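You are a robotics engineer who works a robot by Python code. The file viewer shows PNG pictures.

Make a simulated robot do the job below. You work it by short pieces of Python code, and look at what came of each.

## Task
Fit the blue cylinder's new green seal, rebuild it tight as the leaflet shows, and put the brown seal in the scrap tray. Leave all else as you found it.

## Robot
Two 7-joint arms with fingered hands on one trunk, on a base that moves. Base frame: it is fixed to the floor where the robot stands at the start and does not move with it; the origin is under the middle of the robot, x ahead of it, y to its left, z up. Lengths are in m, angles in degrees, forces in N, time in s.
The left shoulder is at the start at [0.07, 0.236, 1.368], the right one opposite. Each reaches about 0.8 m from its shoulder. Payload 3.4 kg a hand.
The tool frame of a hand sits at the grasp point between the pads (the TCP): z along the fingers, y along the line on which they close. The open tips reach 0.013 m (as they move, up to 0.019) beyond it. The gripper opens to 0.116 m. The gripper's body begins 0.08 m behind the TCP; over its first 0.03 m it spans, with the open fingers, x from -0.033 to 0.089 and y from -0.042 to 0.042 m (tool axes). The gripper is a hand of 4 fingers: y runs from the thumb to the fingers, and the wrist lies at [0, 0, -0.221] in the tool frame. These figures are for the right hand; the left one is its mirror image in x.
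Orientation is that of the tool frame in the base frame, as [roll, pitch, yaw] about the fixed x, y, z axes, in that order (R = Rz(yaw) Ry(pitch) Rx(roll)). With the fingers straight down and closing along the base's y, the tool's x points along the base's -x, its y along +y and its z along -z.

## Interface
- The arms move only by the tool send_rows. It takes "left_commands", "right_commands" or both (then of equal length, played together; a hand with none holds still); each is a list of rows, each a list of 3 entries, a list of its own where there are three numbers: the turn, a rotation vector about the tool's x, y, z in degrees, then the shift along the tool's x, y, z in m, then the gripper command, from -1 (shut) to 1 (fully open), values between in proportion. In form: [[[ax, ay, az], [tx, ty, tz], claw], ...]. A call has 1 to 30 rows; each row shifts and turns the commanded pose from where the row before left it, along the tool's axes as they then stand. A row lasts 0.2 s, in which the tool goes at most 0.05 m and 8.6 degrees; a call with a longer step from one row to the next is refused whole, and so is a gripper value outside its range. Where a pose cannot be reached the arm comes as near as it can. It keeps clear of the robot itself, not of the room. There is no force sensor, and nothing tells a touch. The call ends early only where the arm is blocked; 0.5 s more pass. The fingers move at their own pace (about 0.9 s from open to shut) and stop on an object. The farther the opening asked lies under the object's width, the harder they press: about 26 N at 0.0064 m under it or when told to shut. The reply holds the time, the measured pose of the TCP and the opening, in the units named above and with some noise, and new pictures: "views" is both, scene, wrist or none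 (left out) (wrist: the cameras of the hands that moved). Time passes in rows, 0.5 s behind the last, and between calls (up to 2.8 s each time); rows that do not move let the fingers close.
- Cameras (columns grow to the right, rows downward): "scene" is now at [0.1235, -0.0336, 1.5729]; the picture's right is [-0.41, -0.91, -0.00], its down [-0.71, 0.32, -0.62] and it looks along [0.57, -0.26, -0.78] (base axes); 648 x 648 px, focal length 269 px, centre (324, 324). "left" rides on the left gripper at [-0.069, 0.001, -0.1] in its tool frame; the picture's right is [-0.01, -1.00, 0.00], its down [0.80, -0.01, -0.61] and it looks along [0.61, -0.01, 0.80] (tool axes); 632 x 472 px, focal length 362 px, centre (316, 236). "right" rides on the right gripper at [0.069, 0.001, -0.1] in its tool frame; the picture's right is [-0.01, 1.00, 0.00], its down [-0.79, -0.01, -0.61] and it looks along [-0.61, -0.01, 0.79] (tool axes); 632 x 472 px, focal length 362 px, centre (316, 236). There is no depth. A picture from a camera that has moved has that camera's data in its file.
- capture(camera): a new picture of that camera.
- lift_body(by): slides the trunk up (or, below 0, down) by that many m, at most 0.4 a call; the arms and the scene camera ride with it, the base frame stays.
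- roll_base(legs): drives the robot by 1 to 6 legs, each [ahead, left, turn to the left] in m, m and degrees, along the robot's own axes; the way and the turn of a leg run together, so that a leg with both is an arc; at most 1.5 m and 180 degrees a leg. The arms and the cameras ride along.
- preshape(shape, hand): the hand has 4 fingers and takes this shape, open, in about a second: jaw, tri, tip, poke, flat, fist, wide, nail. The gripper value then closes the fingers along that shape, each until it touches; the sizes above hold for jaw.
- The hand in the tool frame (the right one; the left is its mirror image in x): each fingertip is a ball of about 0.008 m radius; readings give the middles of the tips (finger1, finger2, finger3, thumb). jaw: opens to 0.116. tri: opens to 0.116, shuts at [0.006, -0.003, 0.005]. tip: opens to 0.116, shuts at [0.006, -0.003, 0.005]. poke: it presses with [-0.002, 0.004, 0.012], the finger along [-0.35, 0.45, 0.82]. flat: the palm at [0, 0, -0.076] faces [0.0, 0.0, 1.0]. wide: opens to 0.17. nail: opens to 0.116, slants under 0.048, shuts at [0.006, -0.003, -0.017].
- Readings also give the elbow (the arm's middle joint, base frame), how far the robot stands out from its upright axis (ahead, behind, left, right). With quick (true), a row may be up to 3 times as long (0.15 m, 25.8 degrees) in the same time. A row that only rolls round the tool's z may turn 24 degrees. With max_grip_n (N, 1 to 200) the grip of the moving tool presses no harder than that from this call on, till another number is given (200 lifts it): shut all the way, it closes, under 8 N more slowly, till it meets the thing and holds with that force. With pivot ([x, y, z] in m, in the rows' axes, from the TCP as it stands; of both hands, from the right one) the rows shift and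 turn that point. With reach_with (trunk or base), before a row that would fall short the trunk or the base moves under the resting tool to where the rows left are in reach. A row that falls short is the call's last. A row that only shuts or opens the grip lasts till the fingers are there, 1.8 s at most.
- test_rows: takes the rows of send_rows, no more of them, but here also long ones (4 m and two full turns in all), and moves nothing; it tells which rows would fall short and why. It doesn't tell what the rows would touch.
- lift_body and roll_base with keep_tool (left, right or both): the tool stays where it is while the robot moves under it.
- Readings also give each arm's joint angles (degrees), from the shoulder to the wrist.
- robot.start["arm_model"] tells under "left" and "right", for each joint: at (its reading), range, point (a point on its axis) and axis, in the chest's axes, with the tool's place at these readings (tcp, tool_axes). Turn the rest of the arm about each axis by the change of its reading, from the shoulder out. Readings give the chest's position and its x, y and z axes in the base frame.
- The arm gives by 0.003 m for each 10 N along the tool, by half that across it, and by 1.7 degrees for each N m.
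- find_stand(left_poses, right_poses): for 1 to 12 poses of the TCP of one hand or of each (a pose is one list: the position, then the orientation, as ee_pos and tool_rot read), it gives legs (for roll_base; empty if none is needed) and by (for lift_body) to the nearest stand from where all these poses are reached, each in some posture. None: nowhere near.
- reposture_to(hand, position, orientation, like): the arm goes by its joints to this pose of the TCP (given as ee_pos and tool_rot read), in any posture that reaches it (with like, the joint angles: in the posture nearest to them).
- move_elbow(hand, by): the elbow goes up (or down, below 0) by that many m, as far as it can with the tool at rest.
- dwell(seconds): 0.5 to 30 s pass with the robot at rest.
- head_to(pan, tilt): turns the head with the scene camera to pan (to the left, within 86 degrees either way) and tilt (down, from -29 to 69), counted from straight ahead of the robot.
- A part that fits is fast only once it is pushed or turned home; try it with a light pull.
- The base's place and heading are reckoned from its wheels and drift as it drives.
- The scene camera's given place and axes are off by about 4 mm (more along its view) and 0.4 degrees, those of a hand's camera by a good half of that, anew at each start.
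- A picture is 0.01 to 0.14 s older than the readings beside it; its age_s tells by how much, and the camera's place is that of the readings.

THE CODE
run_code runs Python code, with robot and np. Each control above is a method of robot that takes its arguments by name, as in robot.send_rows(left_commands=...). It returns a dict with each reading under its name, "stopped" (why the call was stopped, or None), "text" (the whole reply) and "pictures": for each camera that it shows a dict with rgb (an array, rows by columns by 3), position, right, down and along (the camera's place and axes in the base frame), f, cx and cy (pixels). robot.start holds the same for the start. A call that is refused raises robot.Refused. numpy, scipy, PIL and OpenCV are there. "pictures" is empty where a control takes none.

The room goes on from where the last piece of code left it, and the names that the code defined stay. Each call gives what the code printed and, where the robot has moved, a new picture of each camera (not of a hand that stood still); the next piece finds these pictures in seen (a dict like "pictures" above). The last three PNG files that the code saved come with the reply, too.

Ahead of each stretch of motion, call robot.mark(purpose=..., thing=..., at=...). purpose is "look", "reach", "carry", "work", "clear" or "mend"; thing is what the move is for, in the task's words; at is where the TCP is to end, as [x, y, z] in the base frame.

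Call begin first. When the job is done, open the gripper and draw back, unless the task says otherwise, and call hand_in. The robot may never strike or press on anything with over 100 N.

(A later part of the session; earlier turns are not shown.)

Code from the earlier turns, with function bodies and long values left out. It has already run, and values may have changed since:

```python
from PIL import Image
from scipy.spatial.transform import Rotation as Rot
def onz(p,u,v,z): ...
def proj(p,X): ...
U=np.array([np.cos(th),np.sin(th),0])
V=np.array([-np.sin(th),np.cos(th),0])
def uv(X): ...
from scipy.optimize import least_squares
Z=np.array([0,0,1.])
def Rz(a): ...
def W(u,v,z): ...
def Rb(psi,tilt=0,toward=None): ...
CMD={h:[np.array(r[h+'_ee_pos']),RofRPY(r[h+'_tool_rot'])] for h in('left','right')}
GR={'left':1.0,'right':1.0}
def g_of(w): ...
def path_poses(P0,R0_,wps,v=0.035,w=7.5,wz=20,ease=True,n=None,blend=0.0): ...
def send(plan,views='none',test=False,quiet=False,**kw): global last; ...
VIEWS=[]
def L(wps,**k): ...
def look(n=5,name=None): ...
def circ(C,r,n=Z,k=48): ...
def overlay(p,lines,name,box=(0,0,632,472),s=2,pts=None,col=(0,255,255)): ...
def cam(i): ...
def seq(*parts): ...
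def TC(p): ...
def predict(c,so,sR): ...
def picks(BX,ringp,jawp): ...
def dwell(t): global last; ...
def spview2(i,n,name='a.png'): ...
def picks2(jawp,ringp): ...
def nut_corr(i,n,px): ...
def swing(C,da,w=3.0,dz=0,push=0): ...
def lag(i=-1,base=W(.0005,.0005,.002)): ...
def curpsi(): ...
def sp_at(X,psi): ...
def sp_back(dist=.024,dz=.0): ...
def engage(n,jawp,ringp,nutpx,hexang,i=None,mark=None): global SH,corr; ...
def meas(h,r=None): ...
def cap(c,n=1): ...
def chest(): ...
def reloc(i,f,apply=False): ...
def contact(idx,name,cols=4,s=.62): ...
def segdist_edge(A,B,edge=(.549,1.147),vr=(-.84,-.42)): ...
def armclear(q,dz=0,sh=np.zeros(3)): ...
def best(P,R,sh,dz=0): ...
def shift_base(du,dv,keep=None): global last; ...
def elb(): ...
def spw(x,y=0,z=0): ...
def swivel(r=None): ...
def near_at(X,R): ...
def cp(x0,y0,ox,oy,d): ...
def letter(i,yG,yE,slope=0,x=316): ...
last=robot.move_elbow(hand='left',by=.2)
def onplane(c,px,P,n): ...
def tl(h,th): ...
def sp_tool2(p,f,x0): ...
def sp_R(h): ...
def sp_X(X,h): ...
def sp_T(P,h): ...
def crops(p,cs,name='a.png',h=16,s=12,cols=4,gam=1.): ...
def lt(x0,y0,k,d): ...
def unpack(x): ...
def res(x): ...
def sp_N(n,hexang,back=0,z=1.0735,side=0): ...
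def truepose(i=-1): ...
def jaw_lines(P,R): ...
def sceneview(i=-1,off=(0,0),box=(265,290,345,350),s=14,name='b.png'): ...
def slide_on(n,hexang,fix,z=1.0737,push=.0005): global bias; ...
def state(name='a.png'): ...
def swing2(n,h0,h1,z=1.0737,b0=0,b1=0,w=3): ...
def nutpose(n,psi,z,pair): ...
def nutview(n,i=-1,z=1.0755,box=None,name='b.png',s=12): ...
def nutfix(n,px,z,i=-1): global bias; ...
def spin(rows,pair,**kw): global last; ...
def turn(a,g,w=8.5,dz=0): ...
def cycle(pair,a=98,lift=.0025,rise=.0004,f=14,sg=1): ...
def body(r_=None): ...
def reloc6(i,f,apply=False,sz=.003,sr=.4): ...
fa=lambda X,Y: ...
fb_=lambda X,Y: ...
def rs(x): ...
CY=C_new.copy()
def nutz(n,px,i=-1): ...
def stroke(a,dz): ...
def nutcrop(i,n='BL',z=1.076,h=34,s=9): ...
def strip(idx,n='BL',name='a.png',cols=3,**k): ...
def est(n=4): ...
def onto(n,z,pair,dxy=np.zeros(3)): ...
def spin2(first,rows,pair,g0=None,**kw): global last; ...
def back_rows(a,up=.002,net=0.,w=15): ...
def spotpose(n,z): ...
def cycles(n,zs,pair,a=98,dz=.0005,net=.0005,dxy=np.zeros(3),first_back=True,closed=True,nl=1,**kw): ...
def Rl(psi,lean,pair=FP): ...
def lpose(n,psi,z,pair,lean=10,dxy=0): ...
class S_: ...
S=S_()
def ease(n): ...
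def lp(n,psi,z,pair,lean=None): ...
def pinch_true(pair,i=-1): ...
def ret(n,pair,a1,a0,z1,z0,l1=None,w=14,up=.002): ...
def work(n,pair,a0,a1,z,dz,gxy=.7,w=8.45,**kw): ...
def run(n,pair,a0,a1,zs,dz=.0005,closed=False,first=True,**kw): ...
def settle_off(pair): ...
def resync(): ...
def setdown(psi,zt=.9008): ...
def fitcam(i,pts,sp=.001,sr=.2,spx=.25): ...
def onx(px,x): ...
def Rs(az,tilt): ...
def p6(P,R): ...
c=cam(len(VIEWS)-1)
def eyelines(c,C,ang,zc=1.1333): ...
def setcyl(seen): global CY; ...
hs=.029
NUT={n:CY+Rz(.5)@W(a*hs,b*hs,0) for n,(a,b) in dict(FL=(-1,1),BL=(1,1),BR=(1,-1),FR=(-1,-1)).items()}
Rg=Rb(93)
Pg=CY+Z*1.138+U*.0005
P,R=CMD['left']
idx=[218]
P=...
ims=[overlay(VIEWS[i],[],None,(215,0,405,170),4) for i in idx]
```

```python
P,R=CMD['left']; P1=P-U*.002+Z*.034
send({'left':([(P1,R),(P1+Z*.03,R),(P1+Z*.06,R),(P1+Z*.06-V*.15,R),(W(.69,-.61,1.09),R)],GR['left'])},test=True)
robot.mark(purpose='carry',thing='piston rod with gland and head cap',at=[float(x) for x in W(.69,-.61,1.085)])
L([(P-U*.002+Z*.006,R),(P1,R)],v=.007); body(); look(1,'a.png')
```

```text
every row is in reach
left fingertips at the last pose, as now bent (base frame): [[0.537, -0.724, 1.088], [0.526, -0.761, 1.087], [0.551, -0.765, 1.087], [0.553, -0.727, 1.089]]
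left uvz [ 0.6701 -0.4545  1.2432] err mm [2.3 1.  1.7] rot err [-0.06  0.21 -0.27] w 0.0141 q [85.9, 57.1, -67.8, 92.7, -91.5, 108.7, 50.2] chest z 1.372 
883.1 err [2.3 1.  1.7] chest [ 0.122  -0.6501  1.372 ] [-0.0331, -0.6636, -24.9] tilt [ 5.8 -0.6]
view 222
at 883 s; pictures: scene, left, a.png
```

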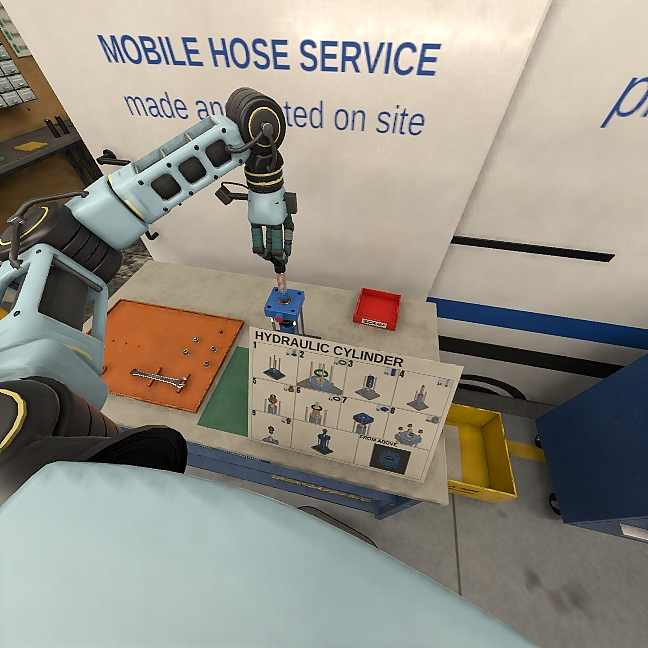

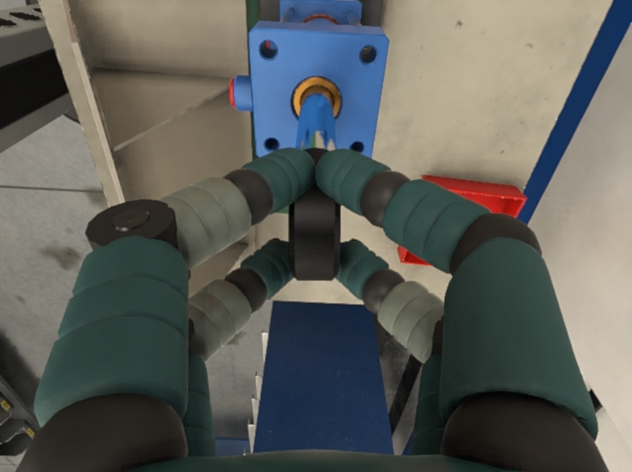

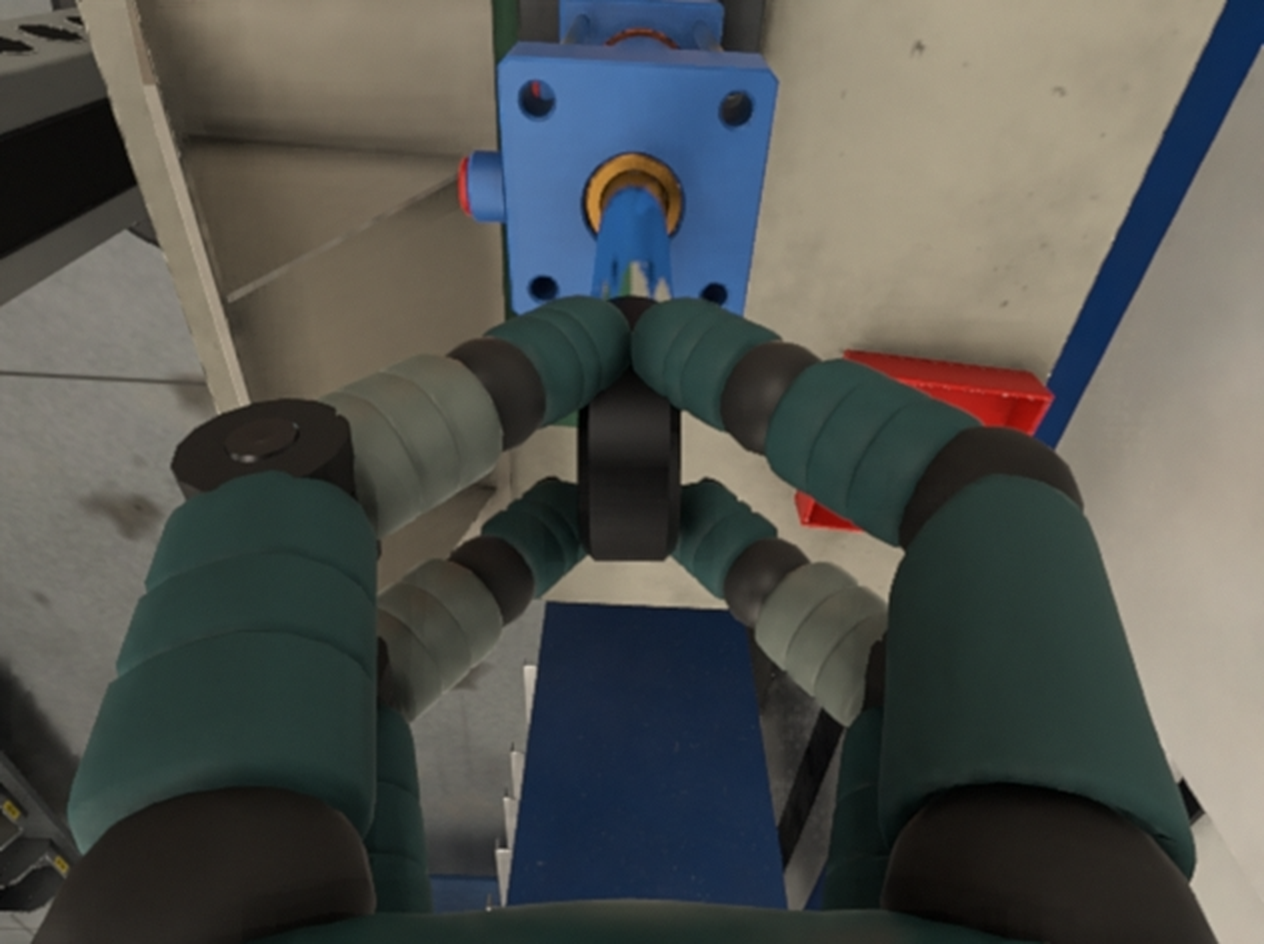

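```python
P,R=CMD['left']; L([(P+Z*.055,R)],v=.014); body(); look(1)
sc=cap('scene',4); overlay(sc,[],'a.png',(245,225,325,345),10); overlay(VIEWS[-1],[],'b.png',(215,0,405,170),5)
```

```text
left uvz [ 0.6685 -0.4552  1.2965] err mm [0.7 0.3 0. ] rot err [-0.06  0.21 -0.27] w 0.014 q [100.1, 55.5, -76.9, 88.2, -84.6, 111.4, 49.7] chest z 1.3696 
884.6 err [0.7 0.3 0. ] chest [ 0.123  -0.6503  1.3696] [-0.0331, -0.6636, -24.9] tilt [ 5.6 -0.6]
view 223
at 885 s; pictures: scene, left, a.png, b.png
```

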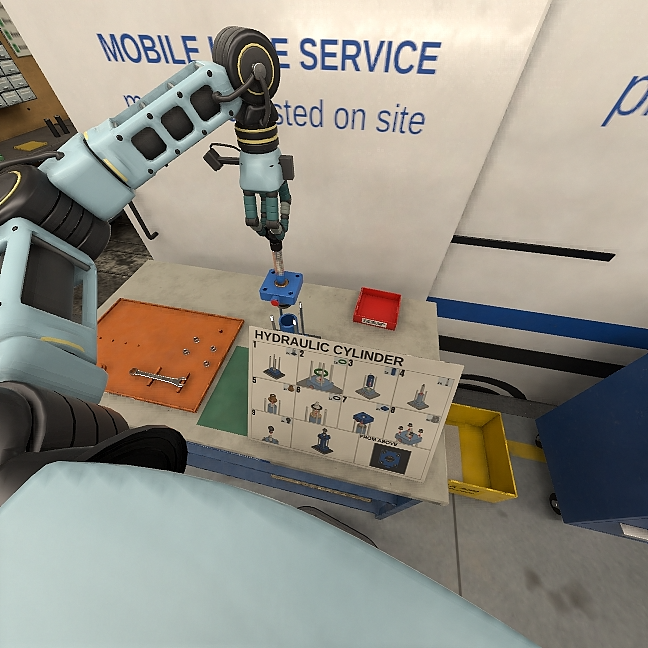

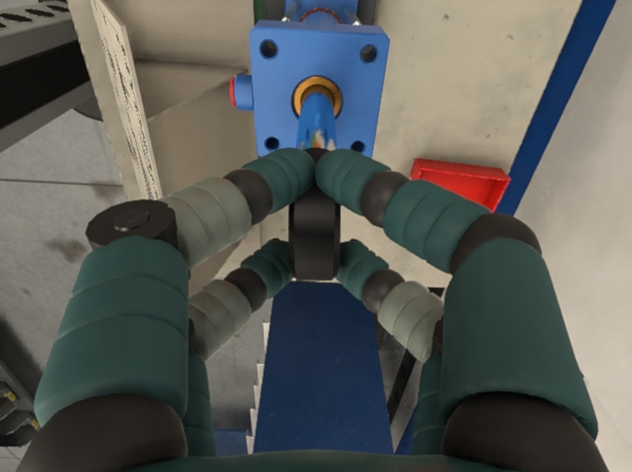

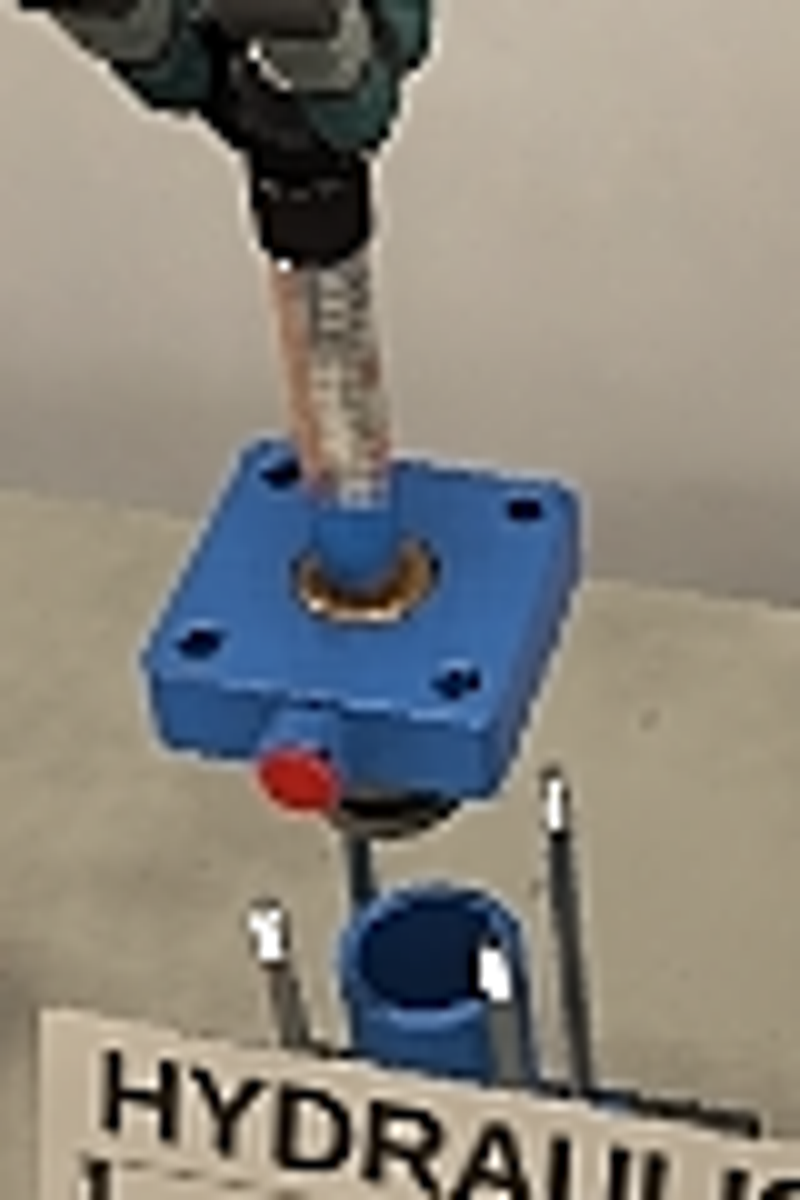

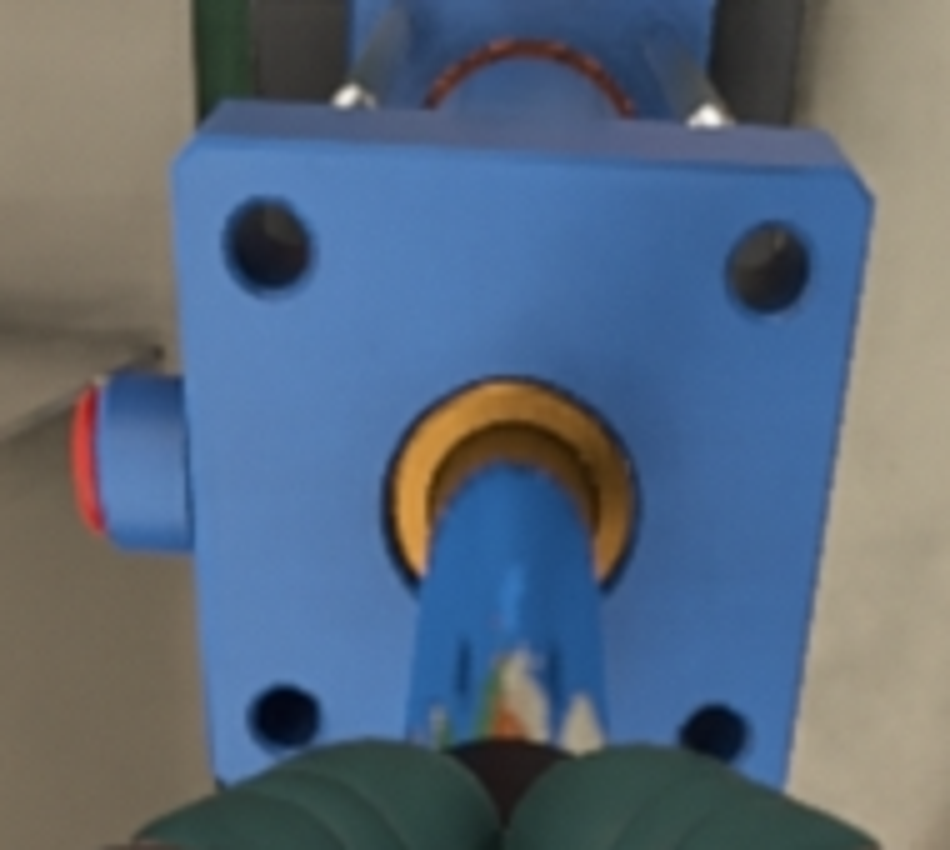

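```python
def headfit(i,holes,x0):
    "pose of the head's top face (centre, yaw, tilts) from its four holes"
    VIEWS[i]['load']=20; c=cam(i); loc={n:W(a*hs,b*hs,0) for n,(a,b) in dict(FL=(-1,1),BL=(1,1),BR=(1,-1),FR=(-1,-1)).items()}
    def r_(x): Q=Rot.from_rotvec(x[3:]).as_matrix(); return np.concatenate([(proj(c,x[:3]+Q@loc[n])-np.array(q))/.3 for n,q in holes.items()]+[x[3:5]/np.radians(1.5)])
    s=least_squares(r_,np.r_[x0,0,0,0],x_scale=1e-3); print('head',uv(s.x[:3]).round(4),'rot',uv(np.degrees(s.x[3:])).round(2),'res',s.fun.round(1)); return s.x
hx=headfit(223,{n:(215+X/5,Y/5) for n,(X,Y) in dict(FL=(268,247),BL=(768,268),FR=(285,718),BR=(714,735)).items()},CY+Z*1.16)
Q=Rot.from_rotvec(hx[3:]).as_matrix()
offs=[np.array([245+X/10,225+Y/10])-proj(sc,hx[:3]+Q@W(a*hs,b*hs,0)) for (a,b),(X,Y) in {(-1,1):(200,640),(1,1):(282,472),(1,-1):(524,510),(-1,-1):(457,682)}.items()]; o_=np.mean(offs,0); print(np.round(offs,1))
ls=[proj(sc,circ(hx[:3]-Z*d,.0195))+o_ for d in(.06,.07,.08)]+[proj(sc,circ(CY+Z*1.028,r))+o_ for r in(.024,.02)]
overlay(sc,ls,'a.png',(255,265,315,340),14); print(uv(truepose(223)[0]))
```

```text
head [ 0.6684 -0.4554  1.1636] rot [0.85 0.01 1.03] res [-0.2 -0.5  0.   0.1  0.7  0.4 -0.6  0.1  0.6 -0.1]
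[[-1.1 -4.4]
 [-1.2 -4.2]
 [-1.1 -4. ]
 [-0.9 -4.2]]
[ 0.6678 -0.4536  1.2968]
at 885 s; pictures: a.png
```

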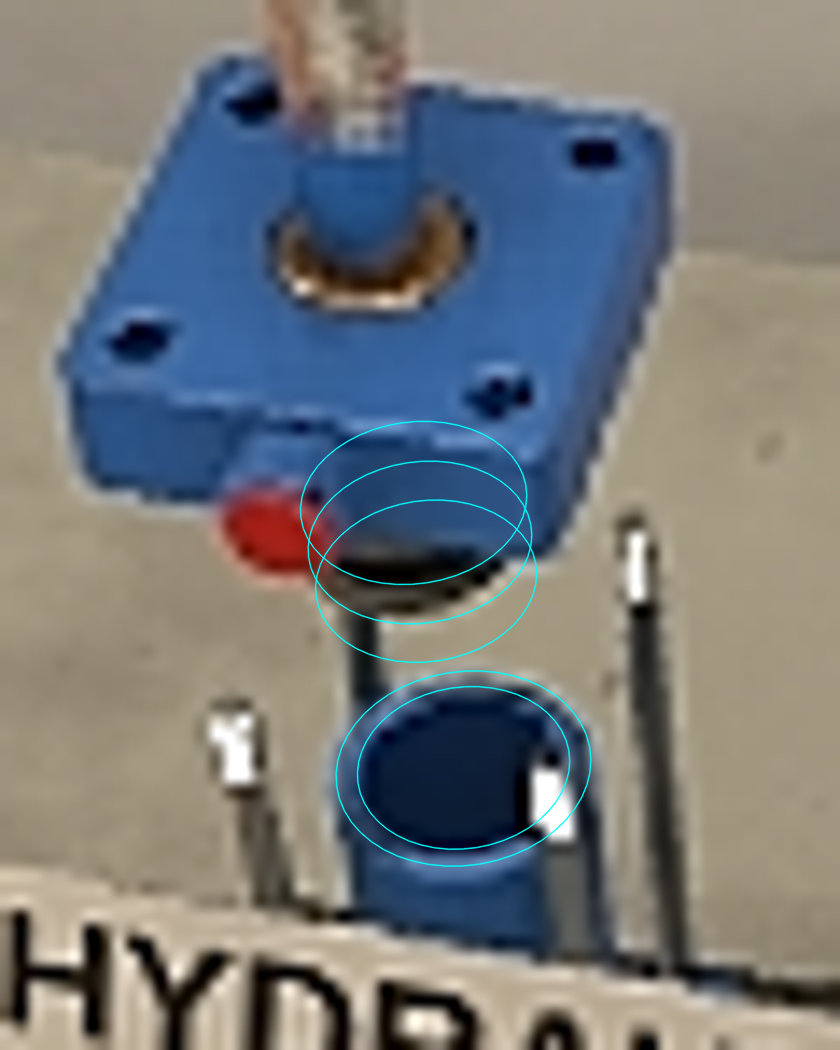

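```python
P,R=CMD['left']; PU=W(.692,-.612,0)
poses=path_poses(P,R,[(W(.685,-.575,1.295),R),(PU+Z*1.24,R),(PU+Z*1.095,R)],v=.022,blend=1.2)
print(len(poses)); send(seq((poses,GR['left']))); body(); elb(); look(1,'a.png')
```

```text
17
left uvz [ 0.6927 -0.6118  1.0953] err mm [0.7 0.2 0.3] rot err [-0.06  0.21 -0.27] w 0.014 q [85.0, 32.4, -90.9, 77.3, -93.4, 85.4, 60.4] chest z 1.3669 
889.3 err [0.7 0.2 0.3] chest [ 0.1212 -0.6511  1.3669] [-0.0331, -0.6636, -24.9] tilt [ 5.8 -1.9]
elbow [ 0.496 -0.371  1.343] wrist [ 0.693 -0.611  1.316] forearm-leaflet 0.187
view 224
at 889 s; pictures: scene, left, a.png
```

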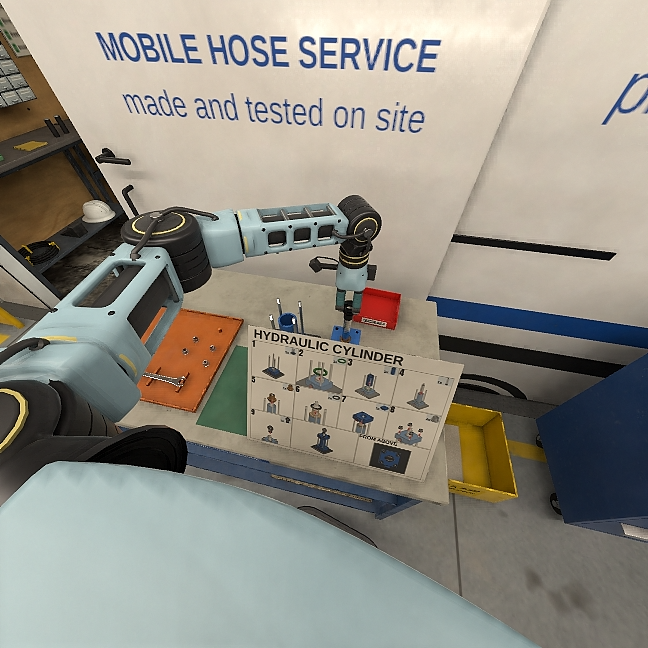

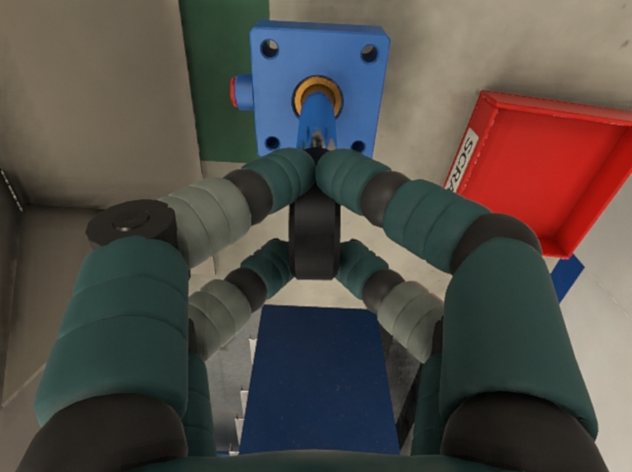

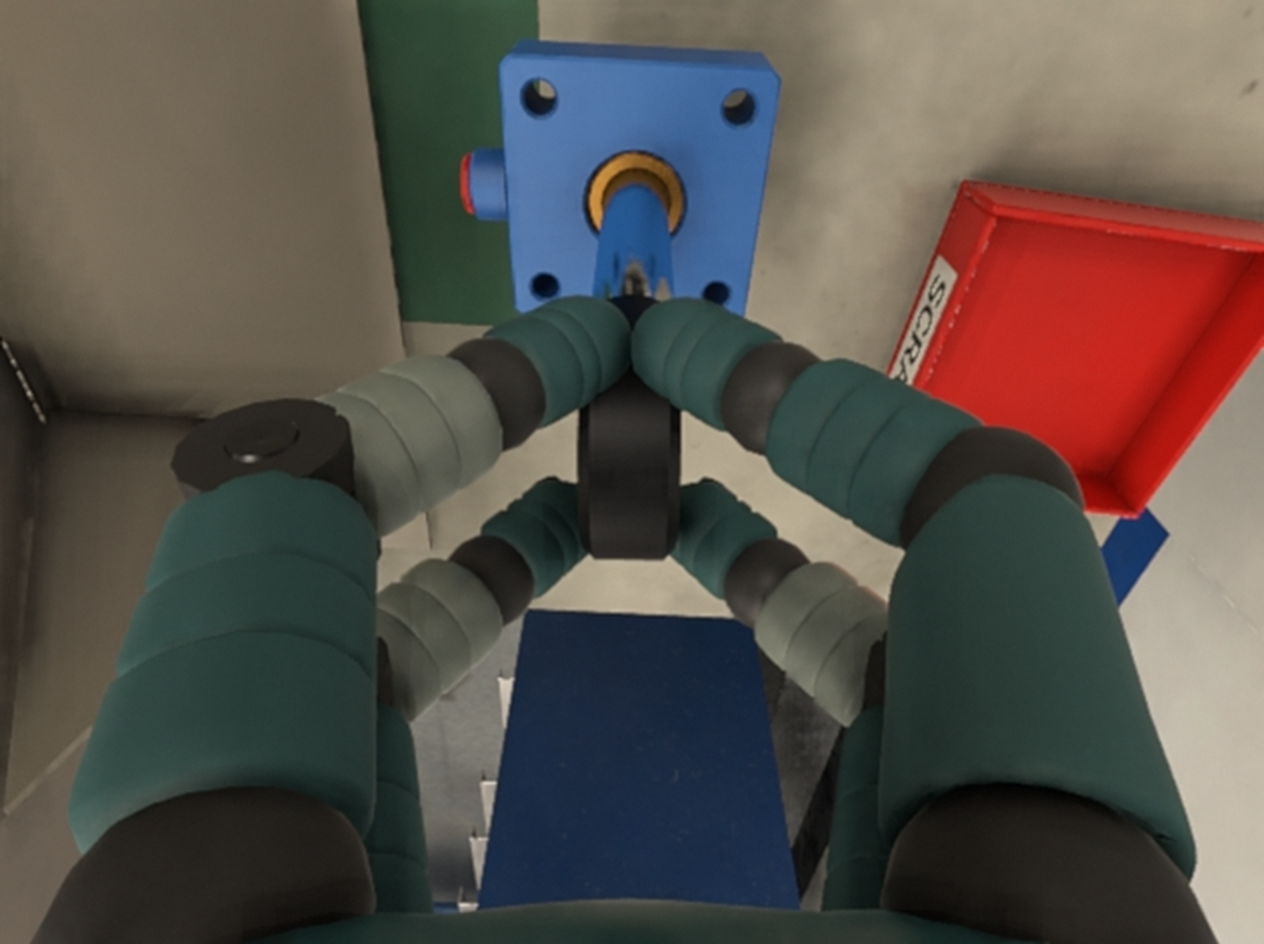

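```python
P,R=CMD['left']; P=P-Z*.013; L([(P,R)],n=4,quiet=True); body()
for k in range(4):
    if np.array(last['chest axes'])[2,0]<.0033: break
    P=P-Z*.002+U*.0008; L([(P,R)],n=1,quiet=True); body()
look(1); hx=headfit(225,{n:(215+X/5,Y/5) for n,(X,Y) in dict(FL=(268,247),BL=(768,268),FR=(285,718),BR=(714,735)).items()},PU+Z*.95); overlay(VIEWS[-1],[],'a.png',(215,0,405,170),5)
```

```text
890.4 err [2.7 1.4 1.4] chest [ 0.1212 -0.6512  1.3669] [-0.0331, -0.6636, -24.9] tilt [ 5.8 -2. ]
890.8 err [2.3 1.9 3.3] chest [ 0.1208 -0.6512  1.3669] [-0.0331, -0.6636, -24.9] tilt [ 5.5 -1.9]
891.4 err [1.5 0.7 3.8] chest [ 0.1205 -0.654   1.3676] [-0.0331, -0.6636, -24.9] tilt [ 4.2 -1.5]
891.7 err [1.3 2.6 6.8] chest [ 0.1201 -0.6539  1.3677] [-0.0331, -0.6636, -24.9] tilt [ 3.9 -1.3]
892.1 err [0.7 2.7 8.6] chest [ 0.1196 -0.6511  1.3671] [-0.0331, -0.6636, -24.9] tilt [ 3.  -1.1]
view 225
head [ 0.696  -0.6097  0.9498] rot [1.07 0.03 1.31] res [-0.1 -0.5 -0.   0.1  0.7  0.4 -0.6  0.1  0.7 -0.1]
at 892 s; pictures: scene, left, a.png
```

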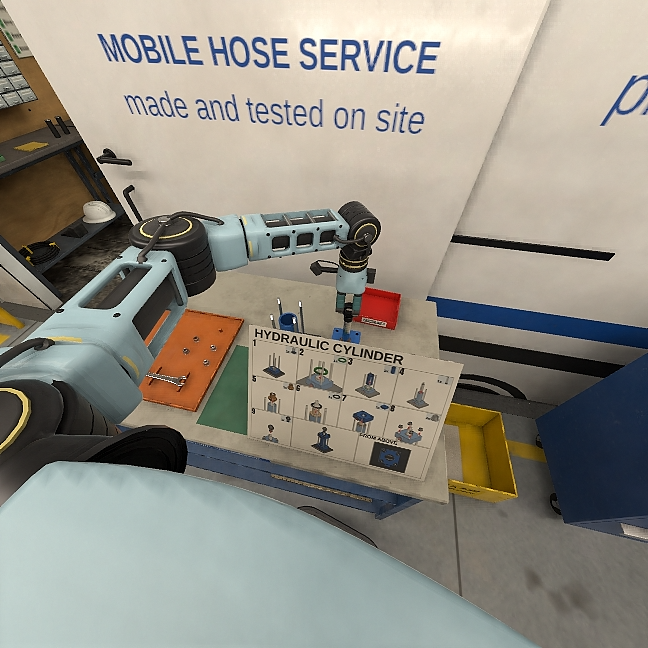

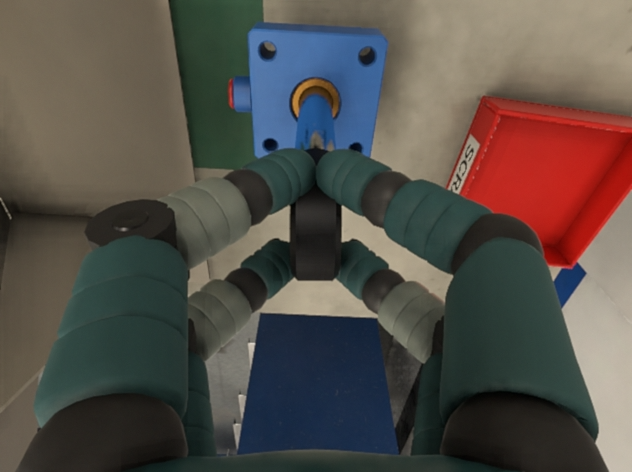

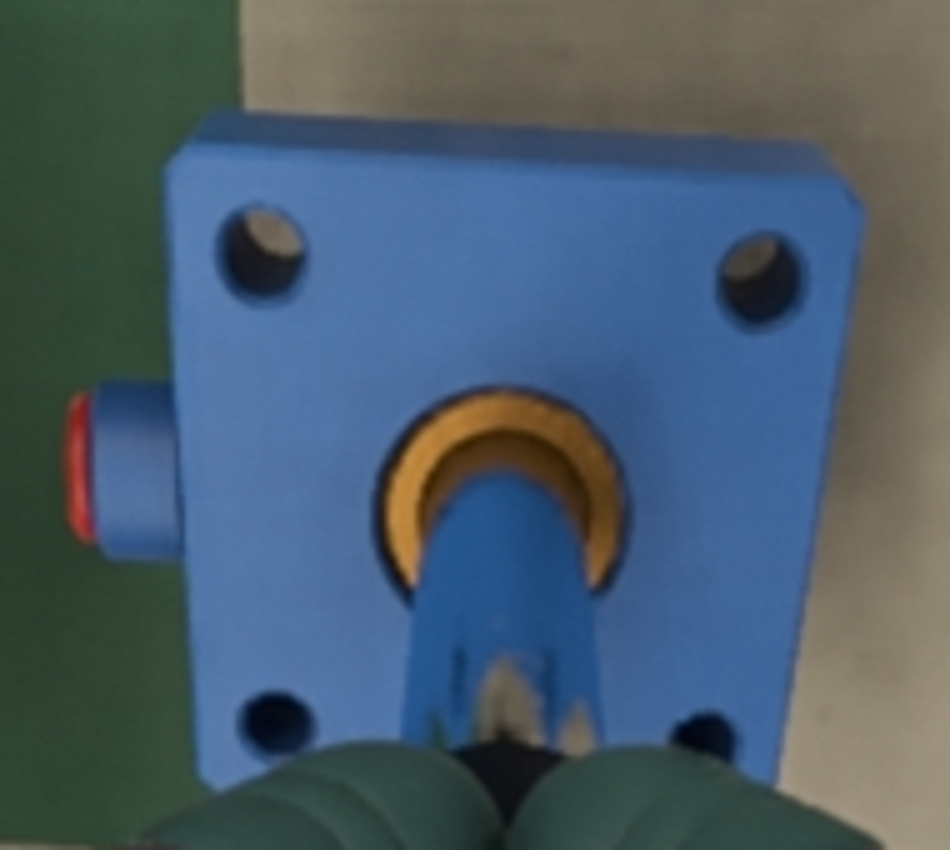

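```python
P,R=CMD['left']
robot.mark(purpose='clear',thing='piston rod with gland and head cap',at=[float(x) for x in P+Z*.05])
send(seq(([(P+Z*.001,R)],g_of(.034)),([(P+Z*.001,R)],g_of(.034)))); look(1); resync()
P,R=CMD['left']; pre=(CY+Z*1.108,Rb(45.9))
robot.mark(purpose='reach',thing='barrel',at=[float(x) for x in CY+Z*1.019])
poses=path_poses(P,R,[(P+Z*.045,R),(W(.678,-.50,1.135),Rb(62)),pre],v=.03,blend=.6)
send(seq((poses,list(np.interp(np.arange(len(poses)),[2,6],[g_of(.034),g_of(.05)]))))); p=look(2,'a.png'); body(); contact([226],'b.png',cols=1,s=1.2)
```

```text
left uvz [ 0.6962 -0.6082  1.0751] err mm [1.  3.8 0.1] rot err [ 0.02  0.1  -0.07] w 0.0349 q [82.9, 31.1, -91.6, 73.8, -94.4, 83.2, 58.5] chest z 1.367 
view 226
resync [ 1.3  3.8 -0.2] [-0.01  0.12 -0.15]
left uvz [ 0.6726 -0.4579  1.1079] err mm [ 0.9 -2.4 -0.1] rot err [ 0.05 -0.08 -0.07] w 0.0499 q [84.8, 59.2, -89.4, 93.4, -93.1, 86.2, 2.5] chest z 1.367 
view 227
896.9 err [ 0.9 -2.4 -0.1] chest [ 0.1191 -0.6508  1.367 ] [-0.0331, -0.6636, -24.9] tilt [ 2.7 -0.8]
at 897 s; pictures: scene, left, a.png, b.png
```

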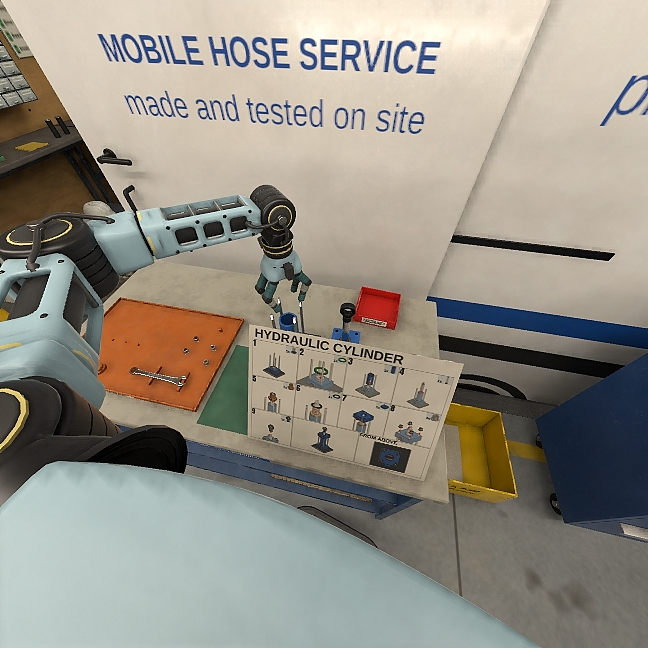

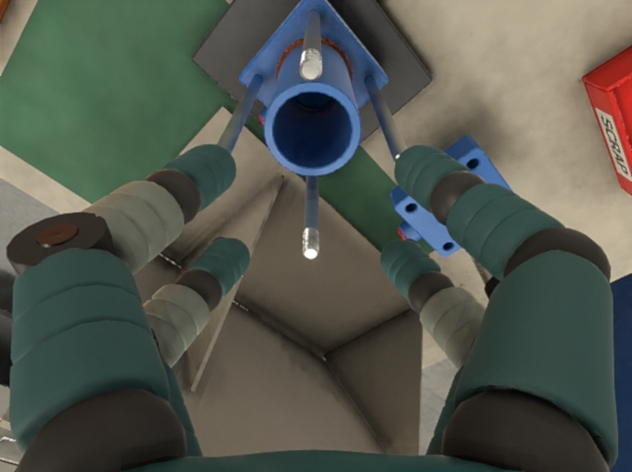

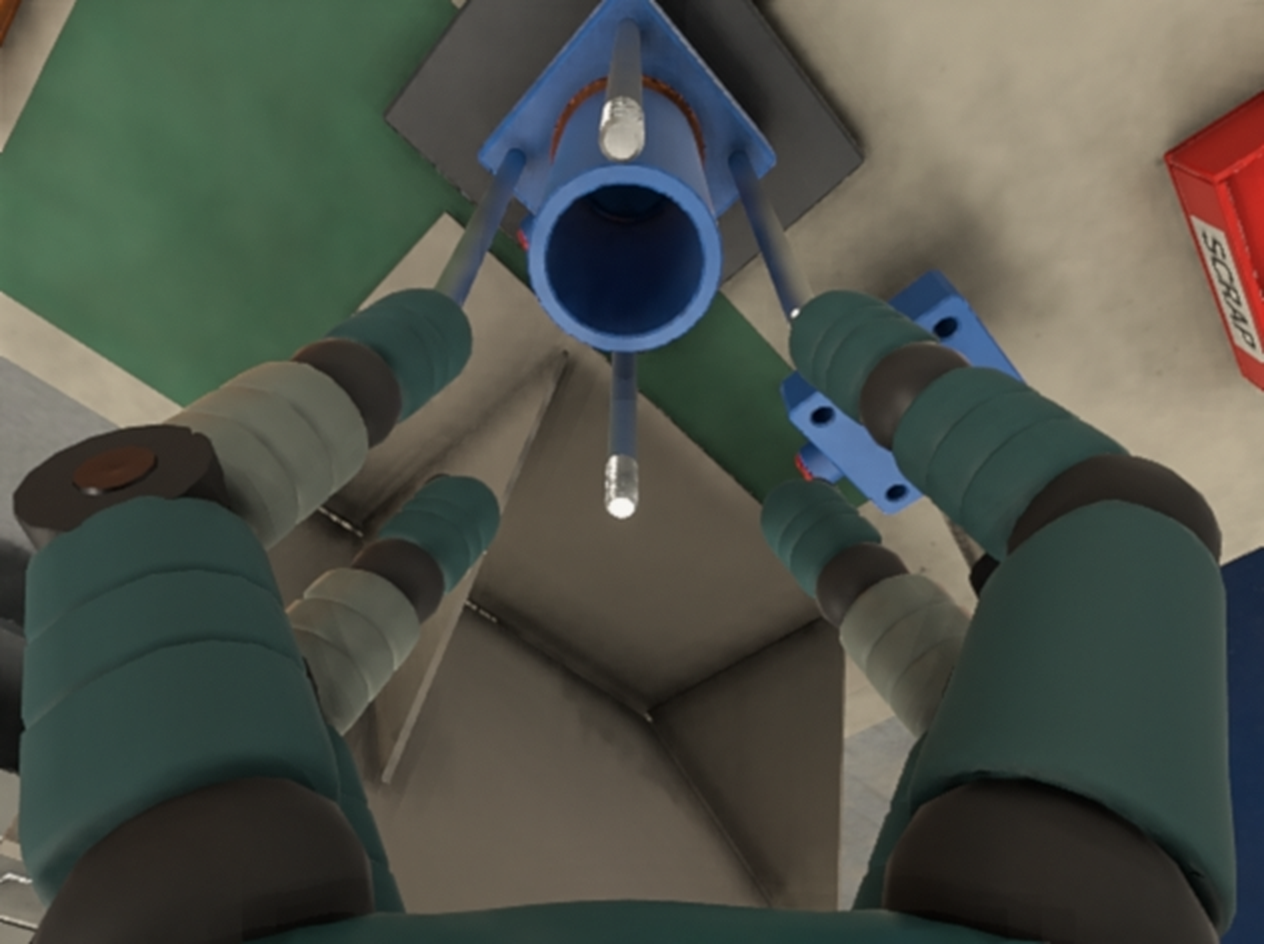

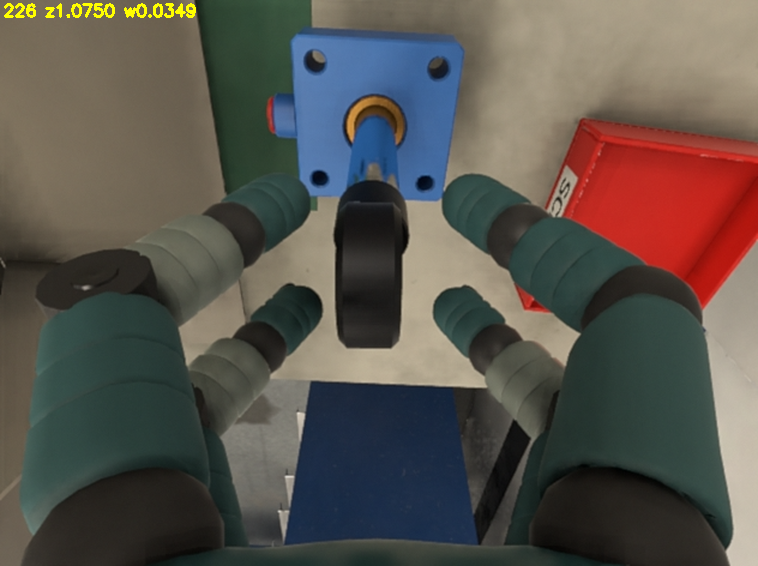

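```python
VIEWS[227]['load']=20; c=cam(227)
for n,px in dict(BL=(311.3,69.5),FR=(310.9,253.3)).items(): print(n,uv(onz(c,*px,1.0746)).round(4),uv(NUT[n]).round(4))
ls=[proj(c,circ(CY+Z*1.028,r)) for r in(.024,.02)]+[proj(c,circ(NUT[n]+Z*z,r)) for n in NUT for z,r in((1.0746,.003),(.925,.004))]+[proj(c,circ(CY+Z*.928,.028))]
overlay(VIEWS[227],ls,'a.png',(230,0,410,270),5); print(uv(truepose(227)[0]))
```

```text
BL [ 0.7002 -0.4269  1.0746] [ 0.7002 -0.426   0.    ]
FR [ 0.6431 -0.4854  1.0746] [ 0.6431 -0.4849  0.    ]
[ 0.673  -0.4569  1.1078]
at 897 s; pictures: a.png
```

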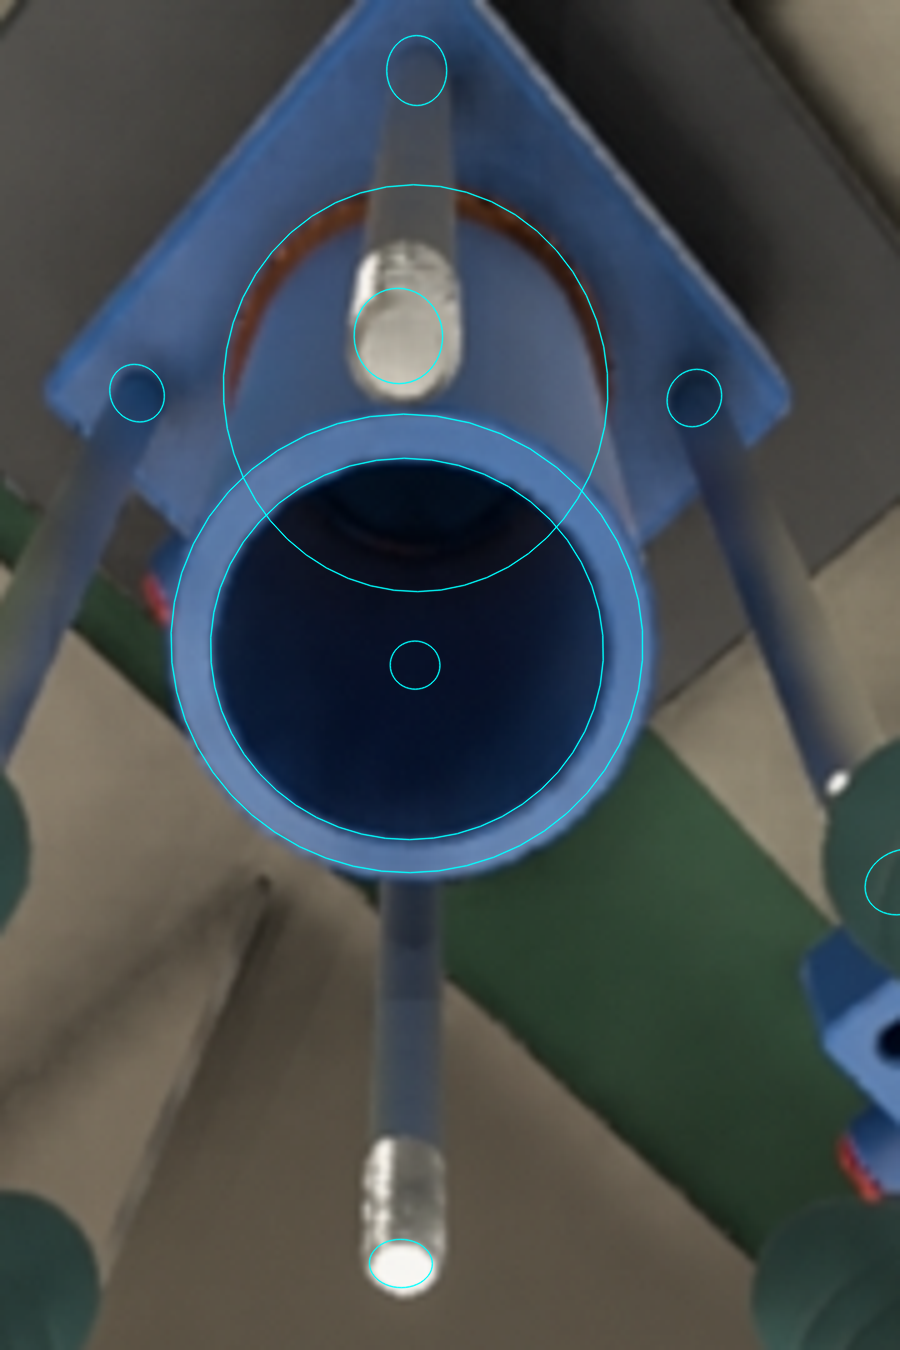

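```python
setcyl({n:onz(c,*px,1.0746) for n,px in dict(BL=(311.3,69.5),FR=(310.9,253.3)).items()})
def aim(P,R=None):
    "command that lands the TCP on P, by the last look"
    return (P+CMD['left'][0]-truepose()[0],CMD['left'][1] if R is None else R)
T=aim(CY+Z*1.045); L([(T[0]+Z*.04,T[1]),T],v=.016); look(2,'a.png'); body(); print(uv(truepose()[0]-CY),last['left_fingertips'])
```

```text
shift [-0.  -0.7  0. ] rot -0.15 CY [ 0.6716 -0.4561  0.    ] yaw 0.71 res [[-0.1, -0.1], [0.1, 0.1]]
left uvz [ 0.6711 -0.4564  1.0459] err mm [ 0.7 -1.7  0.7] rot err [ 0.    0.   -0.07] w 0.0499 q [78.3, 57.8, -91.7, 91.1, -96.7, 78.6, 2.4] chest z 1.367 
view 228
898.5 err [ 0.7 -1.7  0.7] chest [ 0.1192 -0.6509  1.367 ] [-0.0331, -0.6636, -24.9] tilt [ 2.8 -0.9]
[-0.0015 -0.0002  1.0453] [[-0.019, 0.0327, 0.0041], [0.0197, 0.0313, 0.0049], [0.0191, -0.0334, 0.0039], [-0.0189, -0.0327, 0.0045]]
at 899 s; pictures: scene, left, a.png
```

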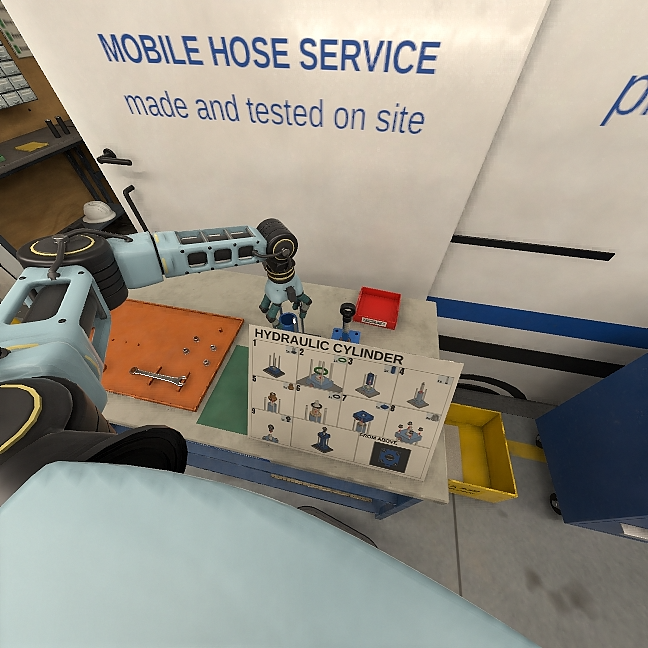

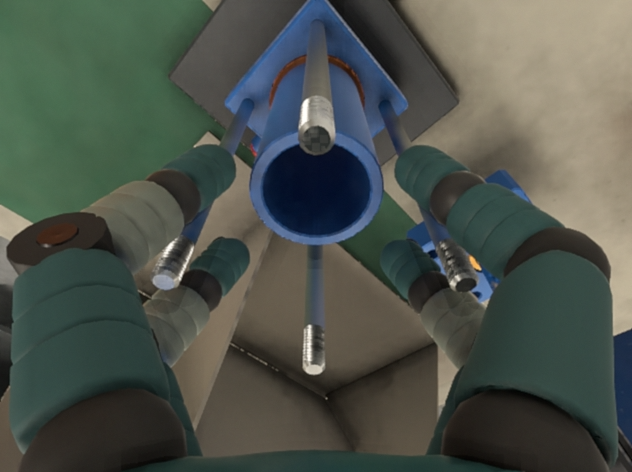

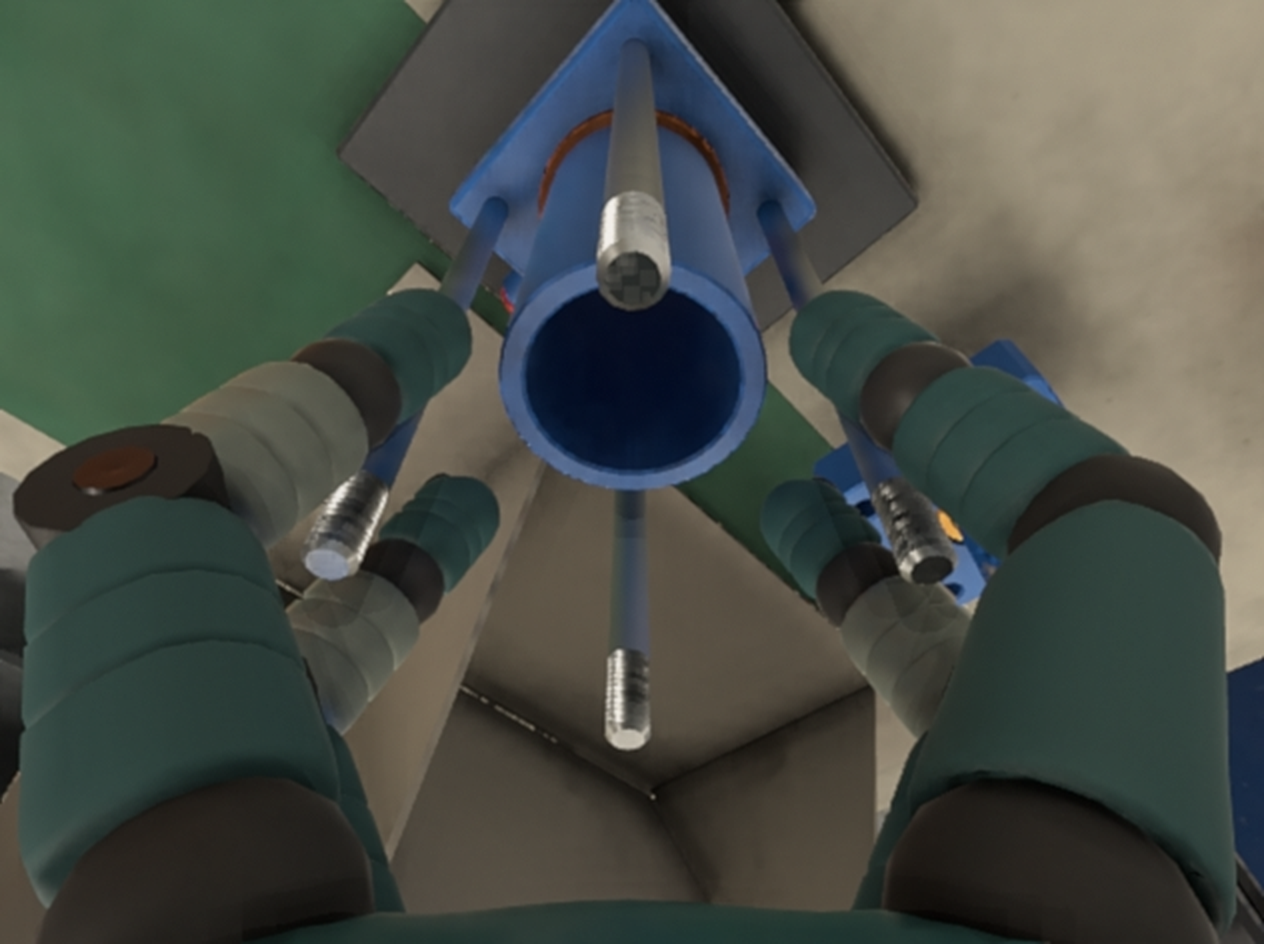

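```python
def relstuds(i,px,z=1.0746,rot=.15):
    "true tool pose from the stud tips"
    c=fitcam(i,[(NUT[n]+Z*z,q) for n,q in px.items()],sp=.002,sr=rot); return c['P'],c['R']
Pt,Rt=relstuds(228,dict(BL=(315.3,140),FL=(164,282),BR=(465.5,285),FR=(313.7,369.7))); print(uv(Pt-CY))
P,R=CMD['left']; Pg=P+(CY+Z*1.02-Pt)
send(seq((path_poses(P,R,[(Pg+Z*.015,R),(Pg,R)],n=4),g_of(.05)),([(Pg,R)],g_of(.026))),max_grip_n=25); look(1); print(last['left_fingertips'])
robot.mark(purpose='carry',thing='barrel',at=[float(x) for x in W(.51,-.335,.972)])
L([(Pg+Z*.006,R)],n=3); body(); look(1); contact([229,230],'a.png',cols=2,s=1.3)
```

```text
228 shift [1.1 0.1 0.7] [ 0.14  0.14 -0.17] res [ 0.9 -0.9 -0.4  1.  -1.4  0.6  0.8 -0.5]
[-0.0004 -0.0001  1.046 ]
left uvz [ 0.6723 -0.4562  1.0189] err mm [ 1.6 -1.5 -0.3] rot err [ 0.    0.   -0.07] w 0.0347 q [75.7, 56.6, -92.5, 88.9, -97.9, 75.5, 1.8] chest z 1.3669 
view 229
[[-0.0185, 0.0237, 0.0037], [0.0188, 0.0225, 0.0029], [0.0191, -0.0226, 0.0032], [-0.0188, -0.0225, 0.0037]]
left uvz [ 0.671  -0.4564  1.0245] err mm [ 0.2 -1.7 -0.7] rot err [ 0.    0.   -0.07] w 0.0342 q [76.3, 56.9, -92.1, 89.5, -97.7, 76.3, 2.0] chest z 1.3669 
902.9 err [ 0.2 -1.7 -0.7] chest [ 0.1192 -0.6517  1.3669] [-0.0331, -0.6636, -24.9] tilt [ 3.6 -0.8]
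view 230
at 903 s; pictures: scene, left, a.png
```

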